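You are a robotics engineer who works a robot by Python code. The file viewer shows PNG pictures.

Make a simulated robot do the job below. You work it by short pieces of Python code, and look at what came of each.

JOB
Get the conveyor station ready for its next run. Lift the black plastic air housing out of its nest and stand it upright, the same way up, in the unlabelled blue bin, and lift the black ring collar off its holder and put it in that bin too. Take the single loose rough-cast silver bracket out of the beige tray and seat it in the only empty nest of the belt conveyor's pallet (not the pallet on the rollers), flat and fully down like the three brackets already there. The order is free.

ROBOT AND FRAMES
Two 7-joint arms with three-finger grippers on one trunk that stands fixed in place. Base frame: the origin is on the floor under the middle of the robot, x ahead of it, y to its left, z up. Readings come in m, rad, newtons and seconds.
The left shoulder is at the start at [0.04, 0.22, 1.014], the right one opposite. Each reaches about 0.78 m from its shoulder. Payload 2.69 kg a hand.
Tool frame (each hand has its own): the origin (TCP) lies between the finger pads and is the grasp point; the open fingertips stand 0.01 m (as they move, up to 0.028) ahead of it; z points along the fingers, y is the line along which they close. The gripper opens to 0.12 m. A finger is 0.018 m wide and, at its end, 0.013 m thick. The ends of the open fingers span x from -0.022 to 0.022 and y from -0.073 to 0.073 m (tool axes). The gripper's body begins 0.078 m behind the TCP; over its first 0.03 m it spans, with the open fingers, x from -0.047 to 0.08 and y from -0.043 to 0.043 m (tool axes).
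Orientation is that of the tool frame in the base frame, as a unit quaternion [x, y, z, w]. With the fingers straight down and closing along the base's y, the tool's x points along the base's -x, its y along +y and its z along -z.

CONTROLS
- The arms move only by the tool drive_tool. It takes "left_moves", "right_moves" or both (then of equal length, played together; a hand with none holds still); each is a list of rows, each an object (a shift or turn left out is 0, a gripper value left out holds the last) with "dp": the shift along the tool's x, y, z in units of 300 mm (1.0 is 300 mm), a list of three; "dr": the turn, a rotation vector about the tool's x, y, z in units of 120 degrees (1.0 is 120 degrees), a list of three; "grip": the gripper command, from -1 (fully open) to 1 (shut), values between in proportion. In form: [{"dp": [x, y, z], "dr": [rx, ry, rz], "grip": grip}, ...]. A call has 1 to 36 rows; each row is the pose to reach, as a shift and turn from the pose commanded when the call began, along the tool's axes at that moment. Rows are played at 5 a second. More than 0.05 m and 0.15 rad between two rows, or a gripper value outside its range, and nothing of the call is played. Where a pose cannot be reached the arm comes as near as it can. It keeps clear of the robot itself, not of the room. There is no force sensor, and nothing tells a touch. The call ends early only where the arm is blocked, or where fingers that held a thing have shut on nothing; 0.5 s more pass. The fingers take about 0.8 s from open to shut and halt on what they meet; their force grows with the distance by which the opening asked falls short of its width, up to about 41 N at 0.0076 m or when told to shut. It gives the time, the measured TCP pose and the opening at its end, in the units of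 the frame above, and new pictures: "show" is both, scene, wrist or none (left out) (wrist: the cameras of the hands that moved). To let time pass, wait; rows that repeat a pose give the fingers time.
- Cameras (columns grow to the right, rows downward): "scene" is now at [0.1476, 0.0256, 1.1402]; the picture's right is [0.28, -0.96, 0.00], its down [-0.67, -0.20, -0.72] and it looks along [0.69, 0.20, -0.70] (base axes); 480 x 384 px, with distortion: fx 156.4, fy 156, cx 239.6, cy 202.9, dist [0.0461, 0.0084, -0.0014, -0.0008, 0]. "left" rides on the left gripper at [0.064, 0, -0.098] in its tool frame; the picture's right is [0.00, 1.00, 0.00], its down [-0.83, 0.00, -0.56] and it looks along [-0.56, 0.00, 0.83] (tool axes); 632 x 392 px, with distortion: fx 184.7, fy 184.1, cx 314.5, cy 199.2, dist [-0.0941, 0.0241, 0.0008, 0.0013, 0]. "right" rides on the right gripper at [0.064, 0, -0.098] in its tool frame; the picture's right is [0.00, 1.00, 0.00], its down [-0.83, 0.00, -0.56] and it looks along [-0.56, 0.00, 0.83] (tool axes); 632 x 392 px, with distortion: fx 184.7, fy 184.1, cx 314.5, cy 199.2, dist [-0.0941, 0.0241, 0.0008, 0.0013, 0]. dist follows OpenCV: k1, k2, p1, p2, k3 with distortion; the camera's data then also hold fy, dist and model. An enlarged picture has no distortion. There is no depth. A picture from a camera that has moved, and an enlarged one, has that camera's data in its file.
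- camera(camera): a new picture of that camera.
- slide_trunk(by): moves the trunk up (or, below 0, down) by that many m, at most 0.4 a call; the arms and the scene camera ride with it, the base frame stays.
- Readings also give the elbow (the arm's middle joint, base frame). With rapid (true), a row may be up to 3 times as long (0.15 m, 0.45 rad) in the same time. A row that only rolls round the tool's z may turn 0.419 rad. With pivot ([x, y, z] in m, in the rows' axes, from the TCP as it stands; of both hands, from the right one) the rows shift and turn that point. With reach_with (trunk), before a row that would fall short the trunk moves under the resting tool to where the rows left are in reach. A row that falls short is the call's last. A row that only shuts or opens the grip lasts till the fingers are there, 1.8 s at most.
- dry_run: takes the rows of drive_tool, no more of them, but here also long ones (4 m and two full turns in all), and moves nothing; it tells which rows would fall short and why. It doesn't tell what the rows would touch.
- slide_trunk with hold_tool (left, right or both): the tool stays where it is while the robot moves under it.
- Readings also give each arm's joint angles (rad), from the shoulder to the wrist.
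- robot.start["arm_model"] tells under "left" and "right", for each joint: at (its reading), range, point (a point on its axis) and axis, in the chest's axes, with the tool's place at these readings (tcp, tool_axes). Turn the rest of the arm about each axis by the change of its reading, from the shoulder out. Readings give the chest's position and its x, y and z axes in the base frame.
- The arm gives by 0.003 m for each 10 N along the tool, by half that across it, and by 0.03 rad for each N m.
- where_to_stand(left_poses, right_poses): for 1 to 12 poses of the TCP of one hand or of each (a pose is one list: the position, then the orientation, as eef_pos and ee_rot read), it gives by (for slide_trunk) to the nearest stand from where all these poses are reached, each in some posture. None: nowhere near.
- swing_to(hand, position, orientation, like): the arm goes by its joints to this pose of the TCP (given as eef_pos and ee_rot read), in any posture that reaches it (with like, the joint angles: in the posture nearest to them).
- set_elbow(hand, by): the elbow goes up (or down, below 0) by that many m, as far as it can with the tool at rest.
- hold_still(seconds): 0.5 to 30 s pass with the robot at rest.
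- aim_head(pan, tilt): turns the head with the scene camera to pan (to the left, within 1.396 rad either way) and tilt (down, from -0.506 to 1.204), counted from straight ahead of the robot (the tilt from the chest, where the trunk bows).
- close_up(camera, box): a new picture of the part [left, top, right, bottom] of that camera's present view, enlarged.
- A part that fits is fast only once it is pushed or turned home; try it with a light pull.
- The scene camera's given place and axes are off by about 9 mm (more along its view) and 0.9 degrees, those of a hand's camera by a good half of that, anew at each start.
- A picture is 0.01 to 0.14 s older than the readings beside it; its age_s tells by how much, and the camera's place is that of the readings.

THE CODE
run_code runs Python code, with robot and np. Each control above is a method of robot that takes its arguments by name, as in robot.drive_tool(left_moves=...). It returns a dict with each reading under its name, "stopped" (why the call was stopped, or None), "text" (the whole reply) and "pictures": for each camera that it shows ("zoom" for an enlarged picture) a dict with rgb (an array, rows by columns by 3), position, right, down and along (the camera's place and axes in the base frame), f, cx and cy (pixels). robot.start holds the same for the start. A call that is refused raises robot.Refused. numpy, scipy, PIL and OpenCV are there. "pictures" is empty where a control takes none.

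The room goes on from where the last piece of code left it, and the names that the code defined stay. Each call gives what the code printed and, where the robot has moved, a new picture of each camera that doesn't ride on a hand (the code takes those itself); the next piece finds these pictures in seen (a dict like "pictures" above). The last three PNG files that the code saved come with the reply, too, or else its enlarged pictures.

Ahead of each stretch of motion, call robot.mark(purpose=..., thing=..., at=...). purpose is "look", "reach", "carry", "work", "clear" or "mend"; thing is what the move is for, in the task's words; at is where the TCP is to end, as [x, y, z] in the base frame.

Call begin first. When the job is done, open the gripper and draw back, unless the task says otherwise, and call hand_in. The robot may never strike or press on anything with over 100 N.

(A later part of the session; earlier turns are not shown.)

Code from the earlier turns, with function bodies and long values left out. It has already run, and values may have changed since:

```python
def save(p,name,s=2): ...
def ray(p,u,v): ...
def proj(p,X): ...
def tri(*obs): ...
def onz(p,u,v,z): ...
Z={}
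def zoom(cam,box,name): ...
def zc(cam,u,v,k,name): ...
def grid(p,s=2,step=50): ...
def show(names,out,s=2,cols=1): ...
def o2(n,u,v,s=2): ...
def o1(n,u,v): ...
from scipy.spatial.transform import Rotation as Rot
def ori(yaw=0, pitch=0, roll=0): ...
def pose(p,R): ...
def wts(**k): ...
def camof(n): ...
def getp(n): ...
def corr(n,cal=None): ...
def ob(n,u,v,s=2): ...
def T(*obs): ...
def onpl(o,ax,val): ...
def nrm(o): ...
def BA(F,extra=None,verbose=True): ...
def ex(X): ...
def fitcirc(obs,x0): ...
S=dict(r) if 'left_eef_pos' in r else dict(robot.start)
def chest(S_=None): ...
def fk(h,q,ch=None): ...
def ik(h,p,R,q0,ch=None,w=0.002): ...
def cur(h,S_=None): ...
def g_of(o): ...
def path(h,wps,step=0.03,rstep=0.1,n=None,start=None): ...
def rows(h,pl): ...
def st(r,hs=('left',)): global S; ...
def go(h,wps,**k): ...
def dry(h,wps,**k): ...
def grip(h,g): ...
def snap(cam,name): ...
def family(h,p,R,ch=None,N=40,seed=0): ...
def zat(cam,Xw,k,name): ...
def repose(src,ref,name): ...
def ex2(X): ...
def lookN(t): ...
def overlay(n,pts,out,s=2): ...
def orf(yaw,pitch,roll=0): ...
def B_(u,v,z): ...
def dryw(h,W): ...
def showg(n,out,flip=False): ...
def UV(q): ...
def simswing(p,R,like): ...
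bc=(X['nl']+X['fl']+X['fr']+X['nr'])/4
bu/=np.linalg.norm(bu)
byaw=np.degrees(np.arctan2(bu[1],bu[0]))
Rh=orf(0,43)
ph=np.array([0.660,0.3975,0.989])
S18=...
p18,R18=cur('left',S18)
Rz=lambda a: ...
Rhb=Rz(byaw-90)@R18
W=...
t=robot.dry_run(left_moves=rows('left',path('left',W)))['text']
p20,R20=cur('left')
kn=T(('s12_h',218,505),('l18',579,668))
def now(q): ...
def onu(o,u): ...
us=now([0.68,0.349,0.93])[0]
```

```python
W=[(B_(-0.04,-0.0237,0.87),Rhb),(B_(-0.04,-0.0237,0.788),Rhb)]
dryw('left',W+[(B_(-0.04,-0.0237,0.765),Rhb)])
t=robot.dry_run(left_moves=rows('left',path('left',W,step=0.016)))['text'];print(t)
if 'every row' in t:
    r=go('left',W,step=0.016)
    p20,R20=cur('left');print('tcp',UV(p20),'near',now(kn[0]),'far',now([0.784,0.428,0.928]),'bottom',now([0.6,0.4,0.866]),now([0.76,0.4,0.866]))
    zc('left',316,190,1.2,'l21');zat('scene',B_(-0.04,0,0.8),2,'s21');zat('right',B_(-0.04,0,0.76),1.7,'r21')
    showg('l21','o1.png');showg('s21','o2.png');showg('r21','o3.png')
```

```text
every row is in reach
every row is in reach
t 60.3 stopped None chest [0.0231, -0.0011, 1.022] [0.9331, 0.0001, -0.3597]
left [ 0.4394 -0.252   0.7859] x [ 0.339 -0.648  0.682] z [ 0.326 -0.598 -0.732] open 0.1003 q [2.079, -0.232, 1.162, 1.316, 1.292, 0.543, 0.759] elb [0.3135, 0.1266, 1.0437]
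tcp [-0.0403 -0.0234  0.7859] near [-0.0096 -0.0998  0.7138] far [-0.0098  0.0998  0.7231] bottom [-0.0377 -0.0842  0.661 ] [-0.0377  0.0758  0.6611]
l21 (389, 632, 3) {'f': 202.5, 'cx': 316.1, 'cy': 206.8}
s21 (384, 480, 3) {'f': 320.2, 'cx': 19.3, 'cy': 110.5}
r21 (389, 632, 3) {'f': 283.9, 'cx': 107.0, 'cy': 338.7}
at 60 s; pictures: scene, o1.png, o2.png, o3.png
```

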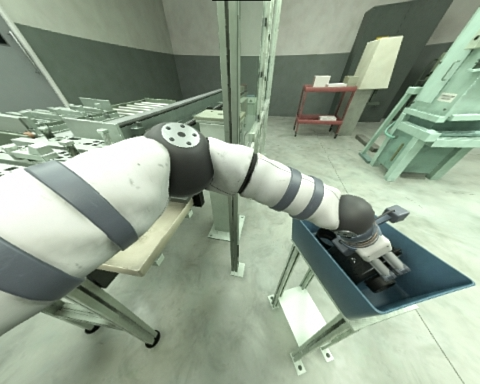

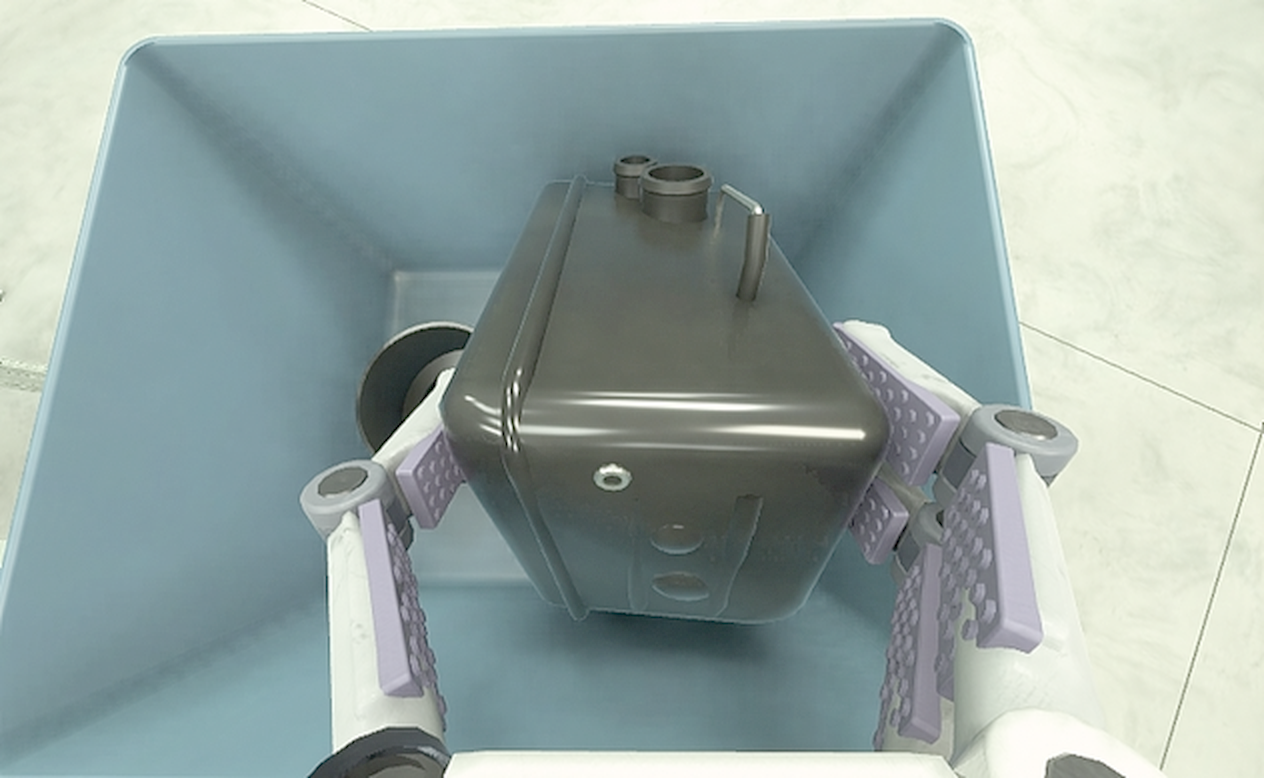

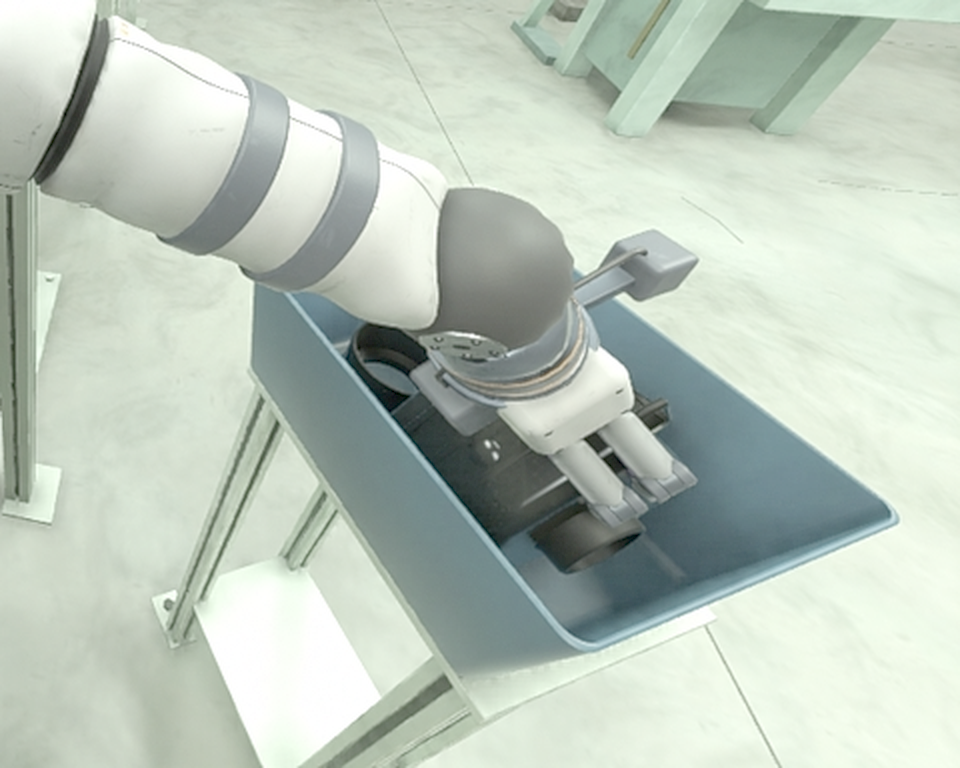

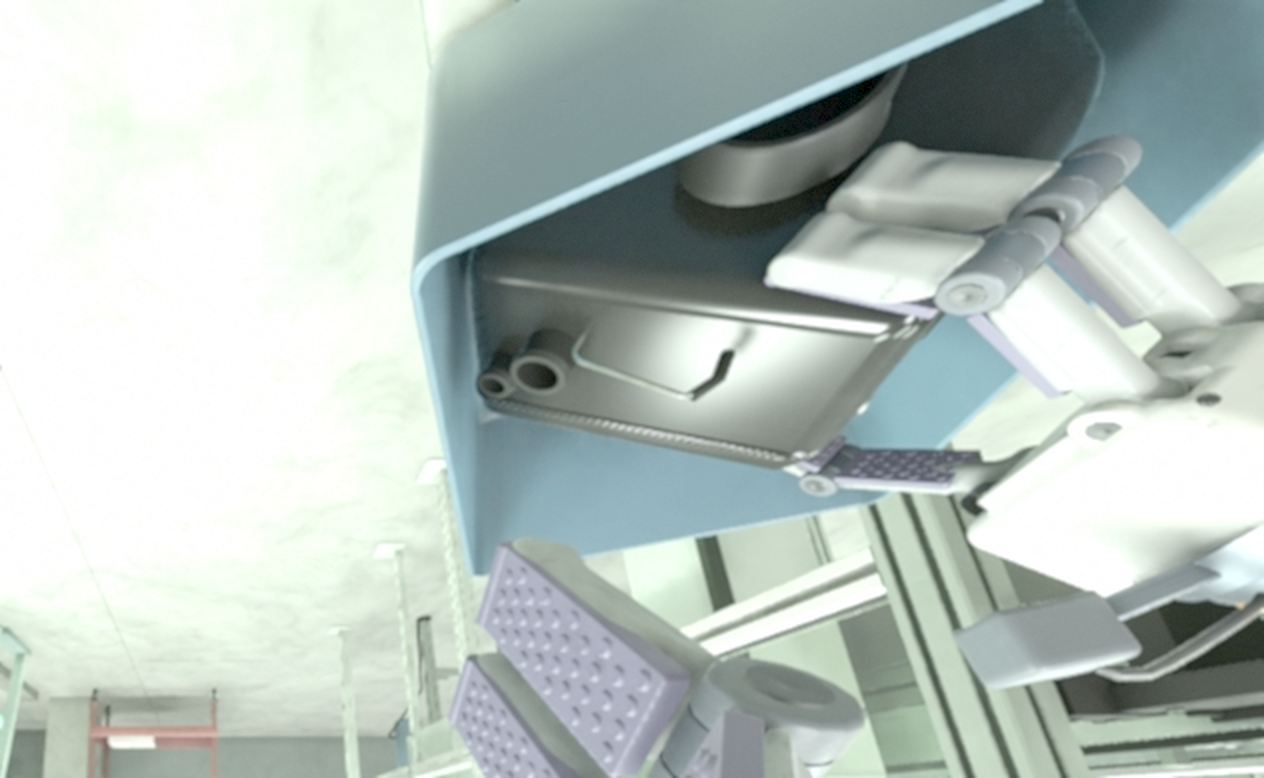

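```python
p,R=cur('left')
r=go('left',[(p+[0,0,-0.0175],R)],n=5)
p20,R20=cur('left');print('tcp',UV(p20),'near',now(kn[0]),'far',now([0.784,0.428,0.928]),'bottom',now([0.6,0.4,0.866]),now([0.76,0.4,0.866]))
zc('left',316,190,1.2,'l22');zat('scene',B_(-0.04,0,0.8),2,'s22');zat('right',B_(-0.04,0,0.76),1.7,'r22')
showg('l22','o1.png');showg('s22','o2.png');showg('r22','o3.png')
```

```text
t 61.6 stopped None chest [0.0227, -0.0009, 1.0222] [0.9333, 0.0, -0.359]
left [ 0.4397 -0.2514  0.7715] x [ 0.341 -0.647  0.682] z [ 0.327 -0.598 -0.731] open 0.1003 q [2.046, -0.239, 1.141, 1.306, 1.248, 0.525, 0.787] elb [0.3141, 0.1241, 1.0318]
tcp [-0.0398 -0.0238  0.7715] near [-0.0092 -0.1002  0.6993] far [-0.0091  0.0993  0.7087] bottom [-0.0373 -0.0845  0.6465] [-0.0371  0.0755  0.6467]
l22 (389, 632, 3) {'f': 202.5, 'cx': 316.1, 'cy': 206.8}
s22 (384, 480, 3) {'f': 320.2, 'cx': 19.3, 'cy': 110.5}
r22 (389, 632, 3) {'f': 283.9, 'cx': 107.0, 'cy': 338.7}
at 62 s; pictures: scene, o1.png, o2.png, o3.png
```

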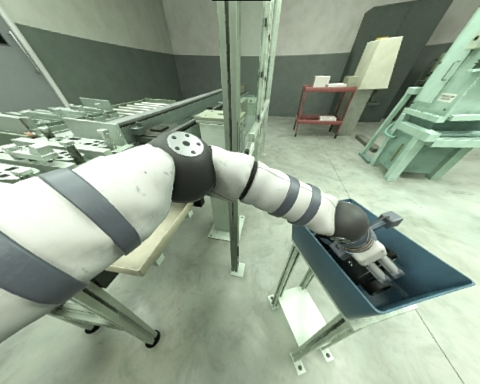

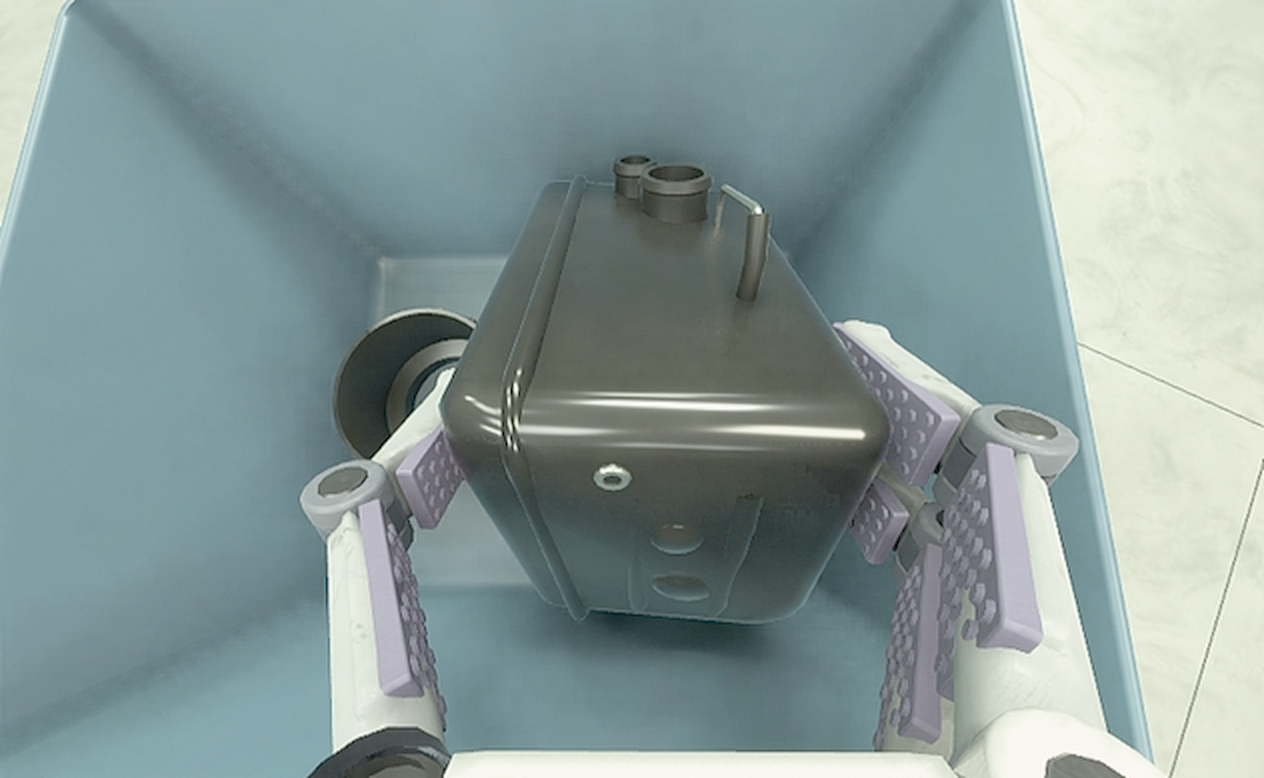

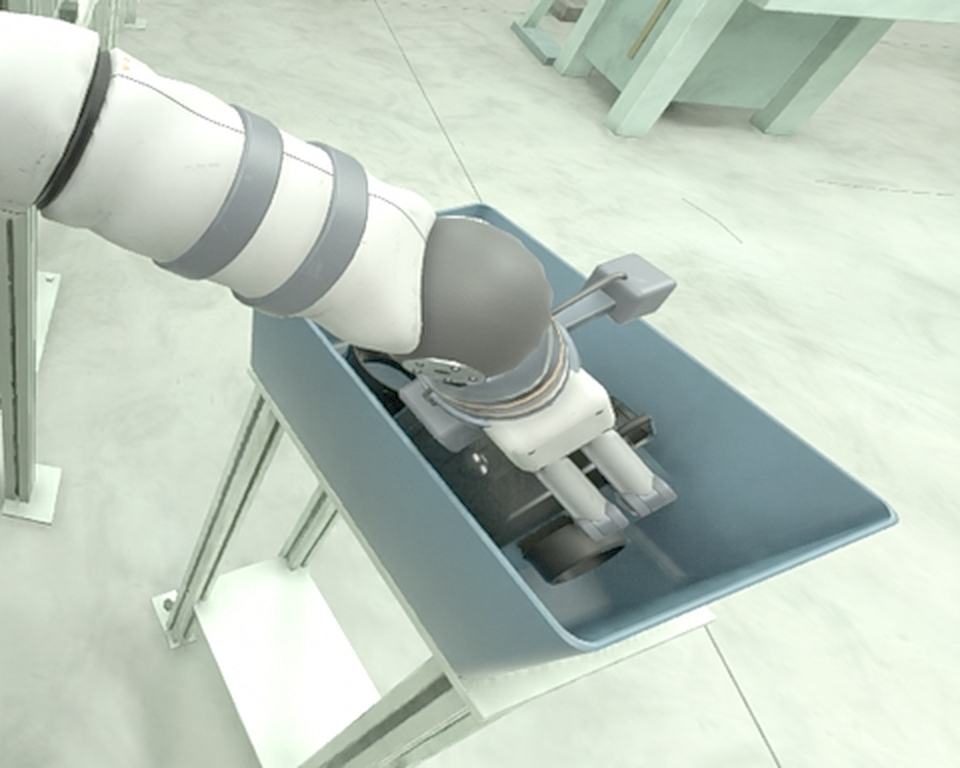

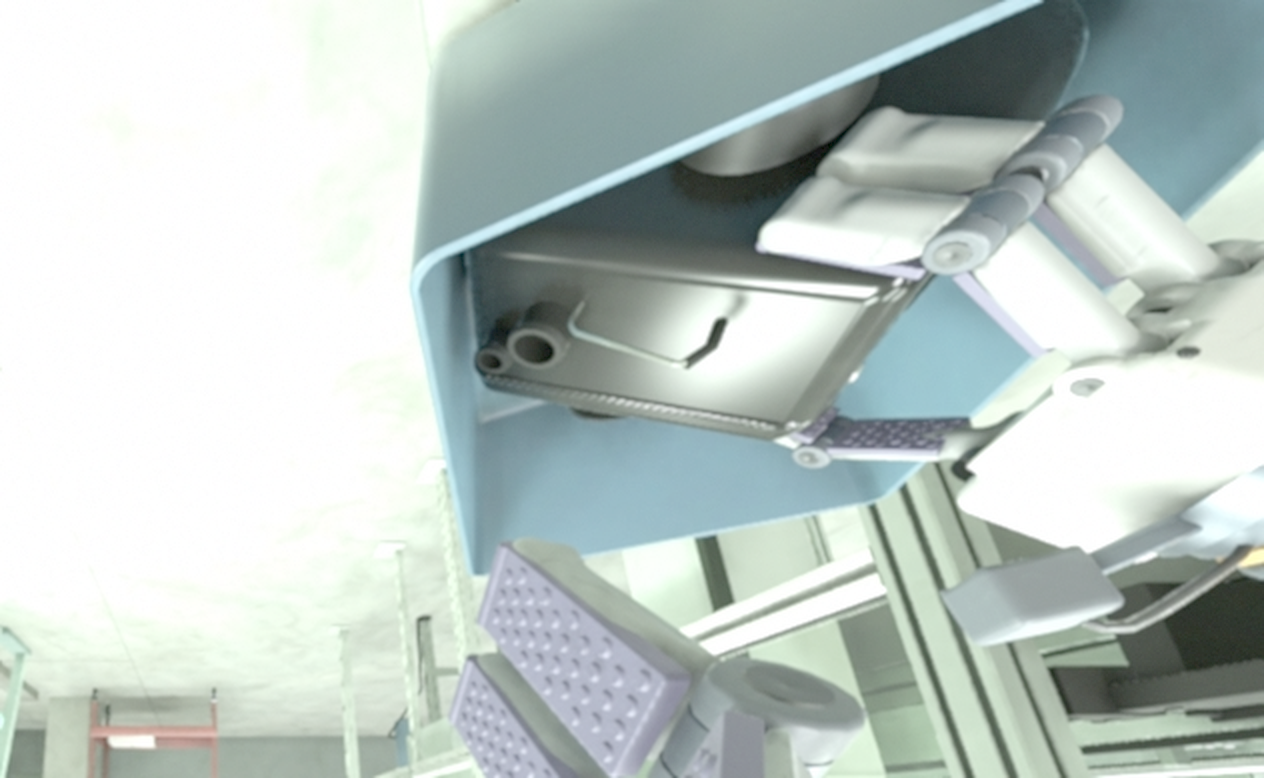

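```python
robot.mark(purpose='clear',thing='black plastic air housing',at=B_(-0.04,-0.13,0.95).tolist())
r=grip('left',-1)
zc('left',316,190,1.2,'l23');zat('right',B_(-0.04,0,0.76),1.7,'r23')
showg('l23','o1.png');showg('r23','o2.png')
p,R=cur('left');W=[(p-0.03*R[:,2]+[0,0,0.04],R),(B_(-0.04,-0.13,0.95),R)];dry('left',W)
```

```text
t 62.3 stopped None chest [0.0227, -0.0009, 1.022] [0.9332, 0.0, -0.3594]
left [ 0.4408 -0.2522  0.7694] x [ 0.341 -0.649  0.68 ] z [ 0.325 -0.597 -0.733] open 0.1196 q [2.042, -0.241, 1.138, 1.304, 1.243, 0.524, 0.791] elb [0.3167, 0.123, 1.0302]
l23 (389, 632, 3) {'f': 202.5, 'cx': 316.1, 'cy': 206.8}
r23 (389, 632, 3) {'f': 283.9, 'cx': 107.0, 'cy': 338.7}
10 every row is in reach
at 62 s; pictures: scene, r23.png, o1.png, o2.png
```

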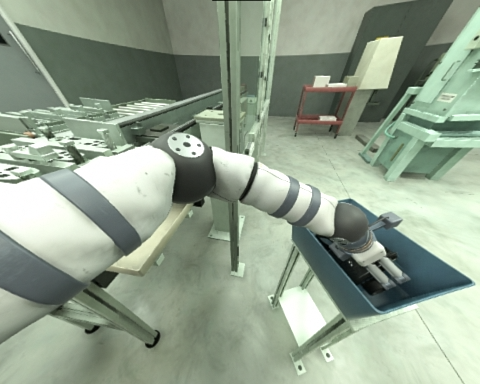

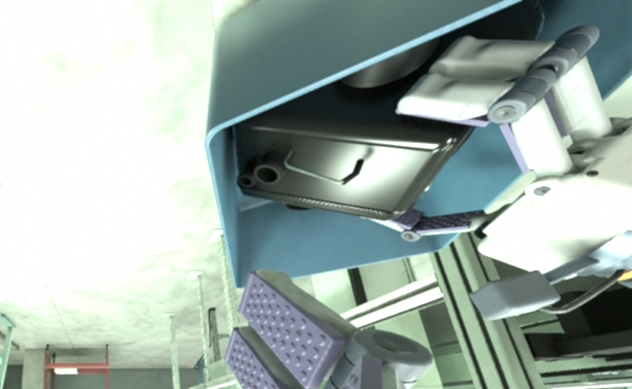

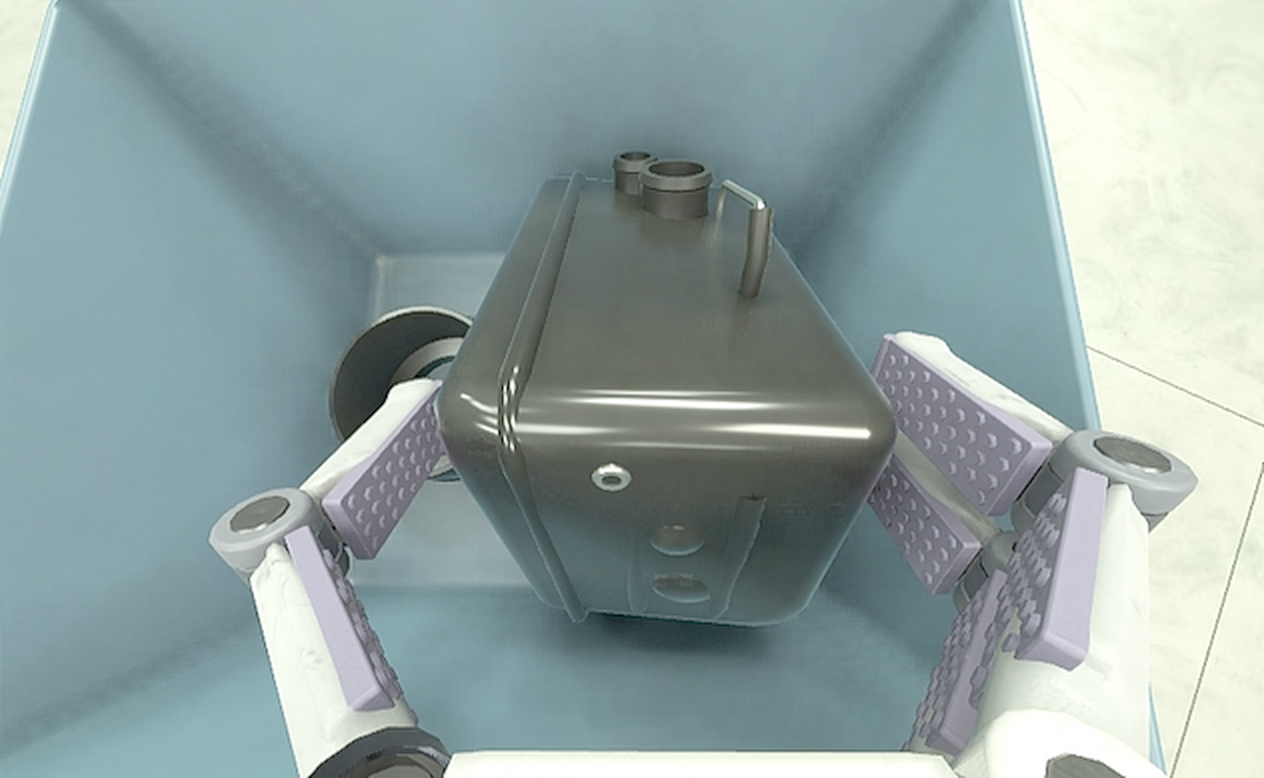

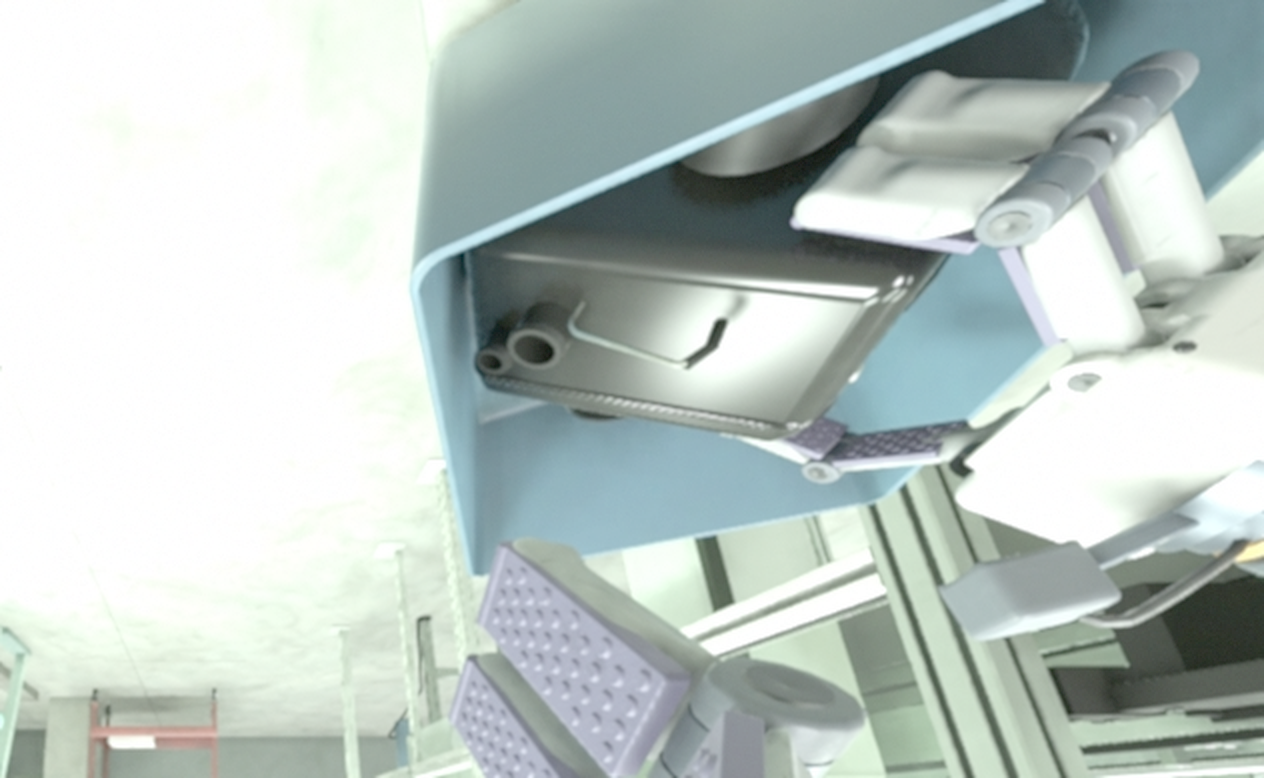

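```python
r=go('left',W)
zat('left',B_(0,0,0.72),1.8,'l24');zat('scene',B_(-0.02,0,0.75),2.2,'s24');zc('scene',60,160,3,'s24_p')
showg('l24','o1.png');showg('s24','o2.png');show(['s24_p'],'o3.png')
```

```text
t 64.8 stopped None chest [0.0228, -0.001, 1.0221] [0.9331, 0.0, -0.3595]
left [ 0.3874 -0.1576  0.9491] x [ 0.339 -0.648  0.682] z [ 0.326 -0.598 -0.732] open 0.1196 q [2.457, 0.168, 1.388, 1.857, 1.525, 0.747, 0.782] elb [0.294, 0.2415, 1.1584]
l24 (389, 632, 3) {'f': 298.4, 'cx': 345.7, 'cy': 278.1}
s24 (384, 480, 3) {'f': 351.9, 'cx': -8.3, 'cy': 91.6}
s24_p (384, 480, 3) {'f': 484.1, 'cx': 689.7, 'cy': 319.1}
at 65 s; pictures: scene, o1.png, o2.png, o3.png
```

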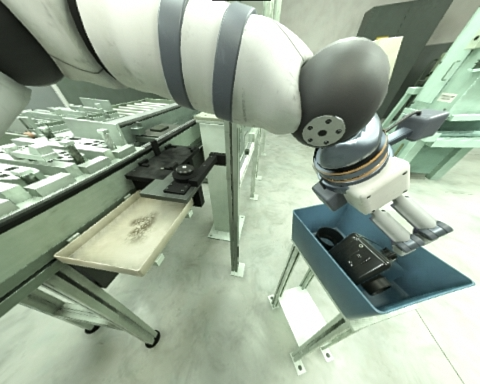

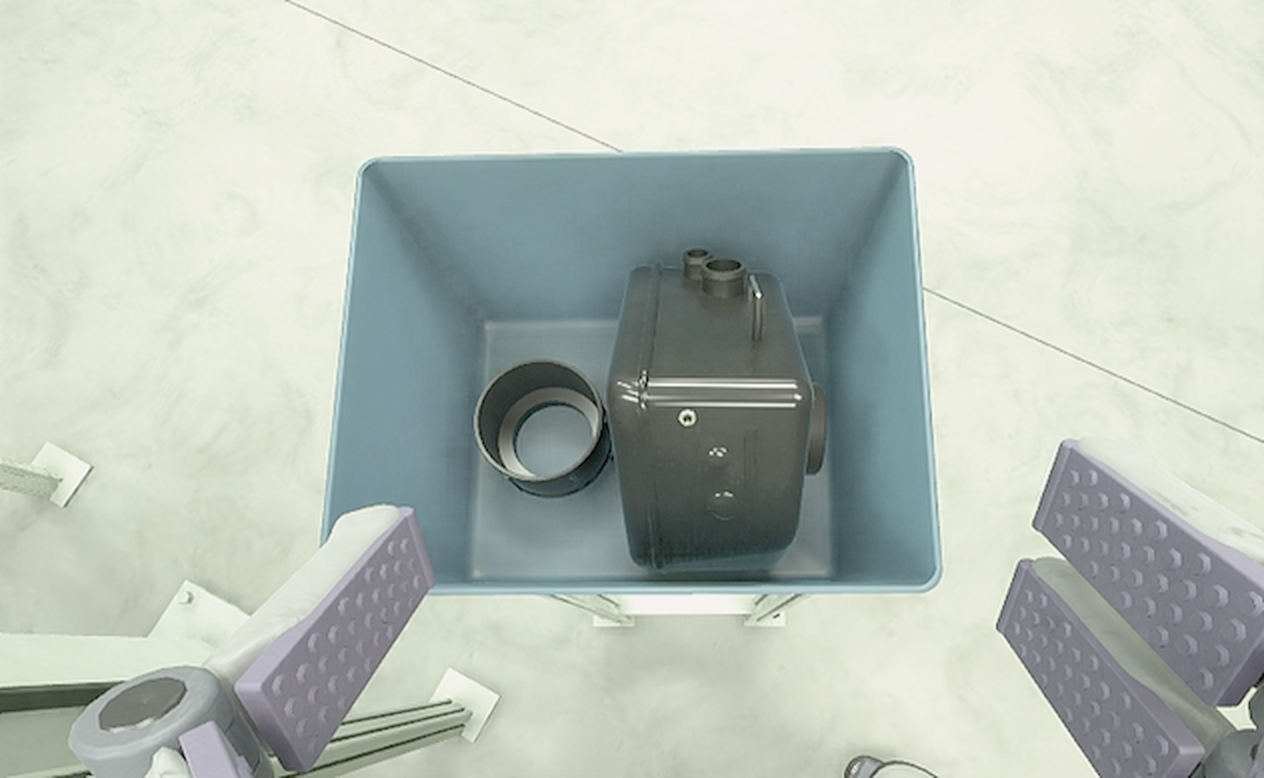

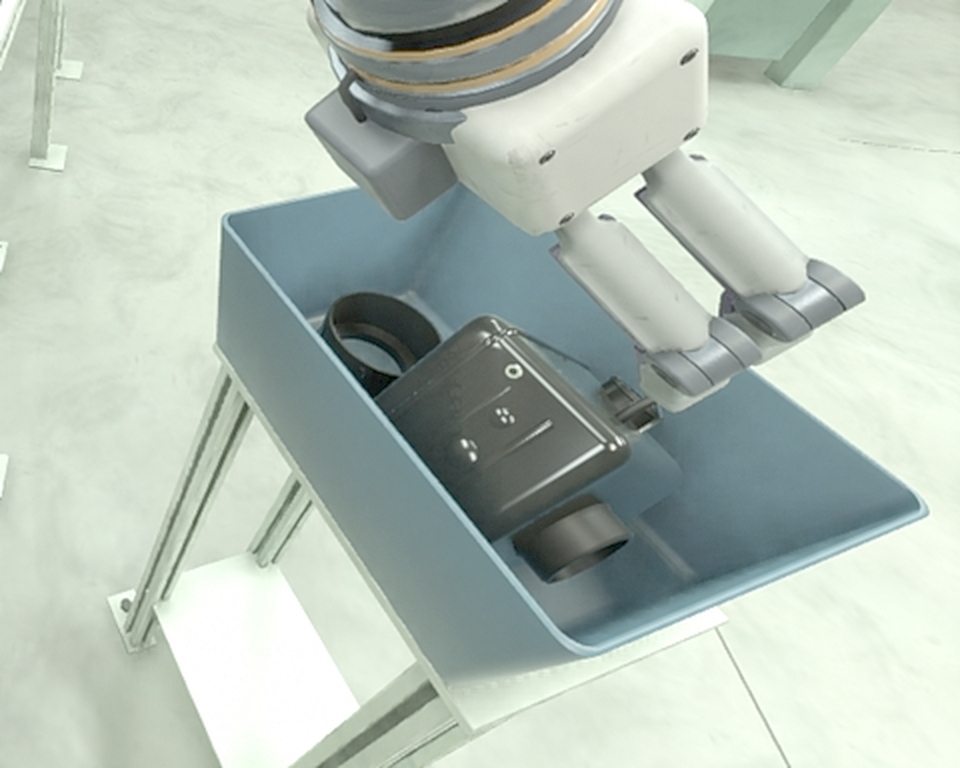

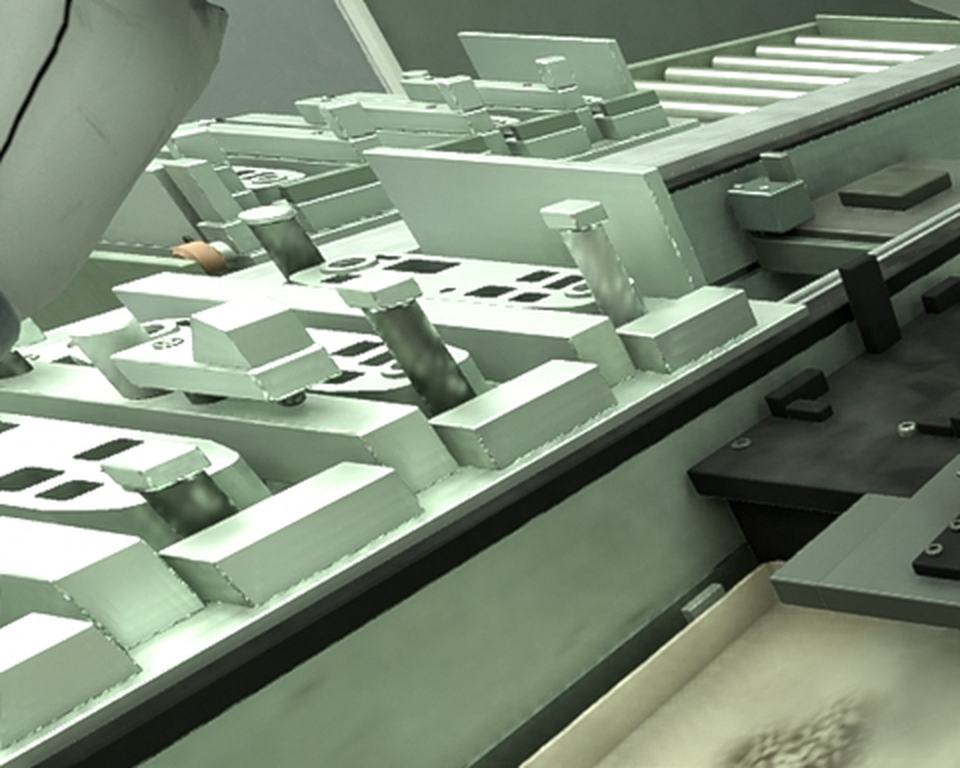

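Request:
hand_in()

```text
Handed in.
```

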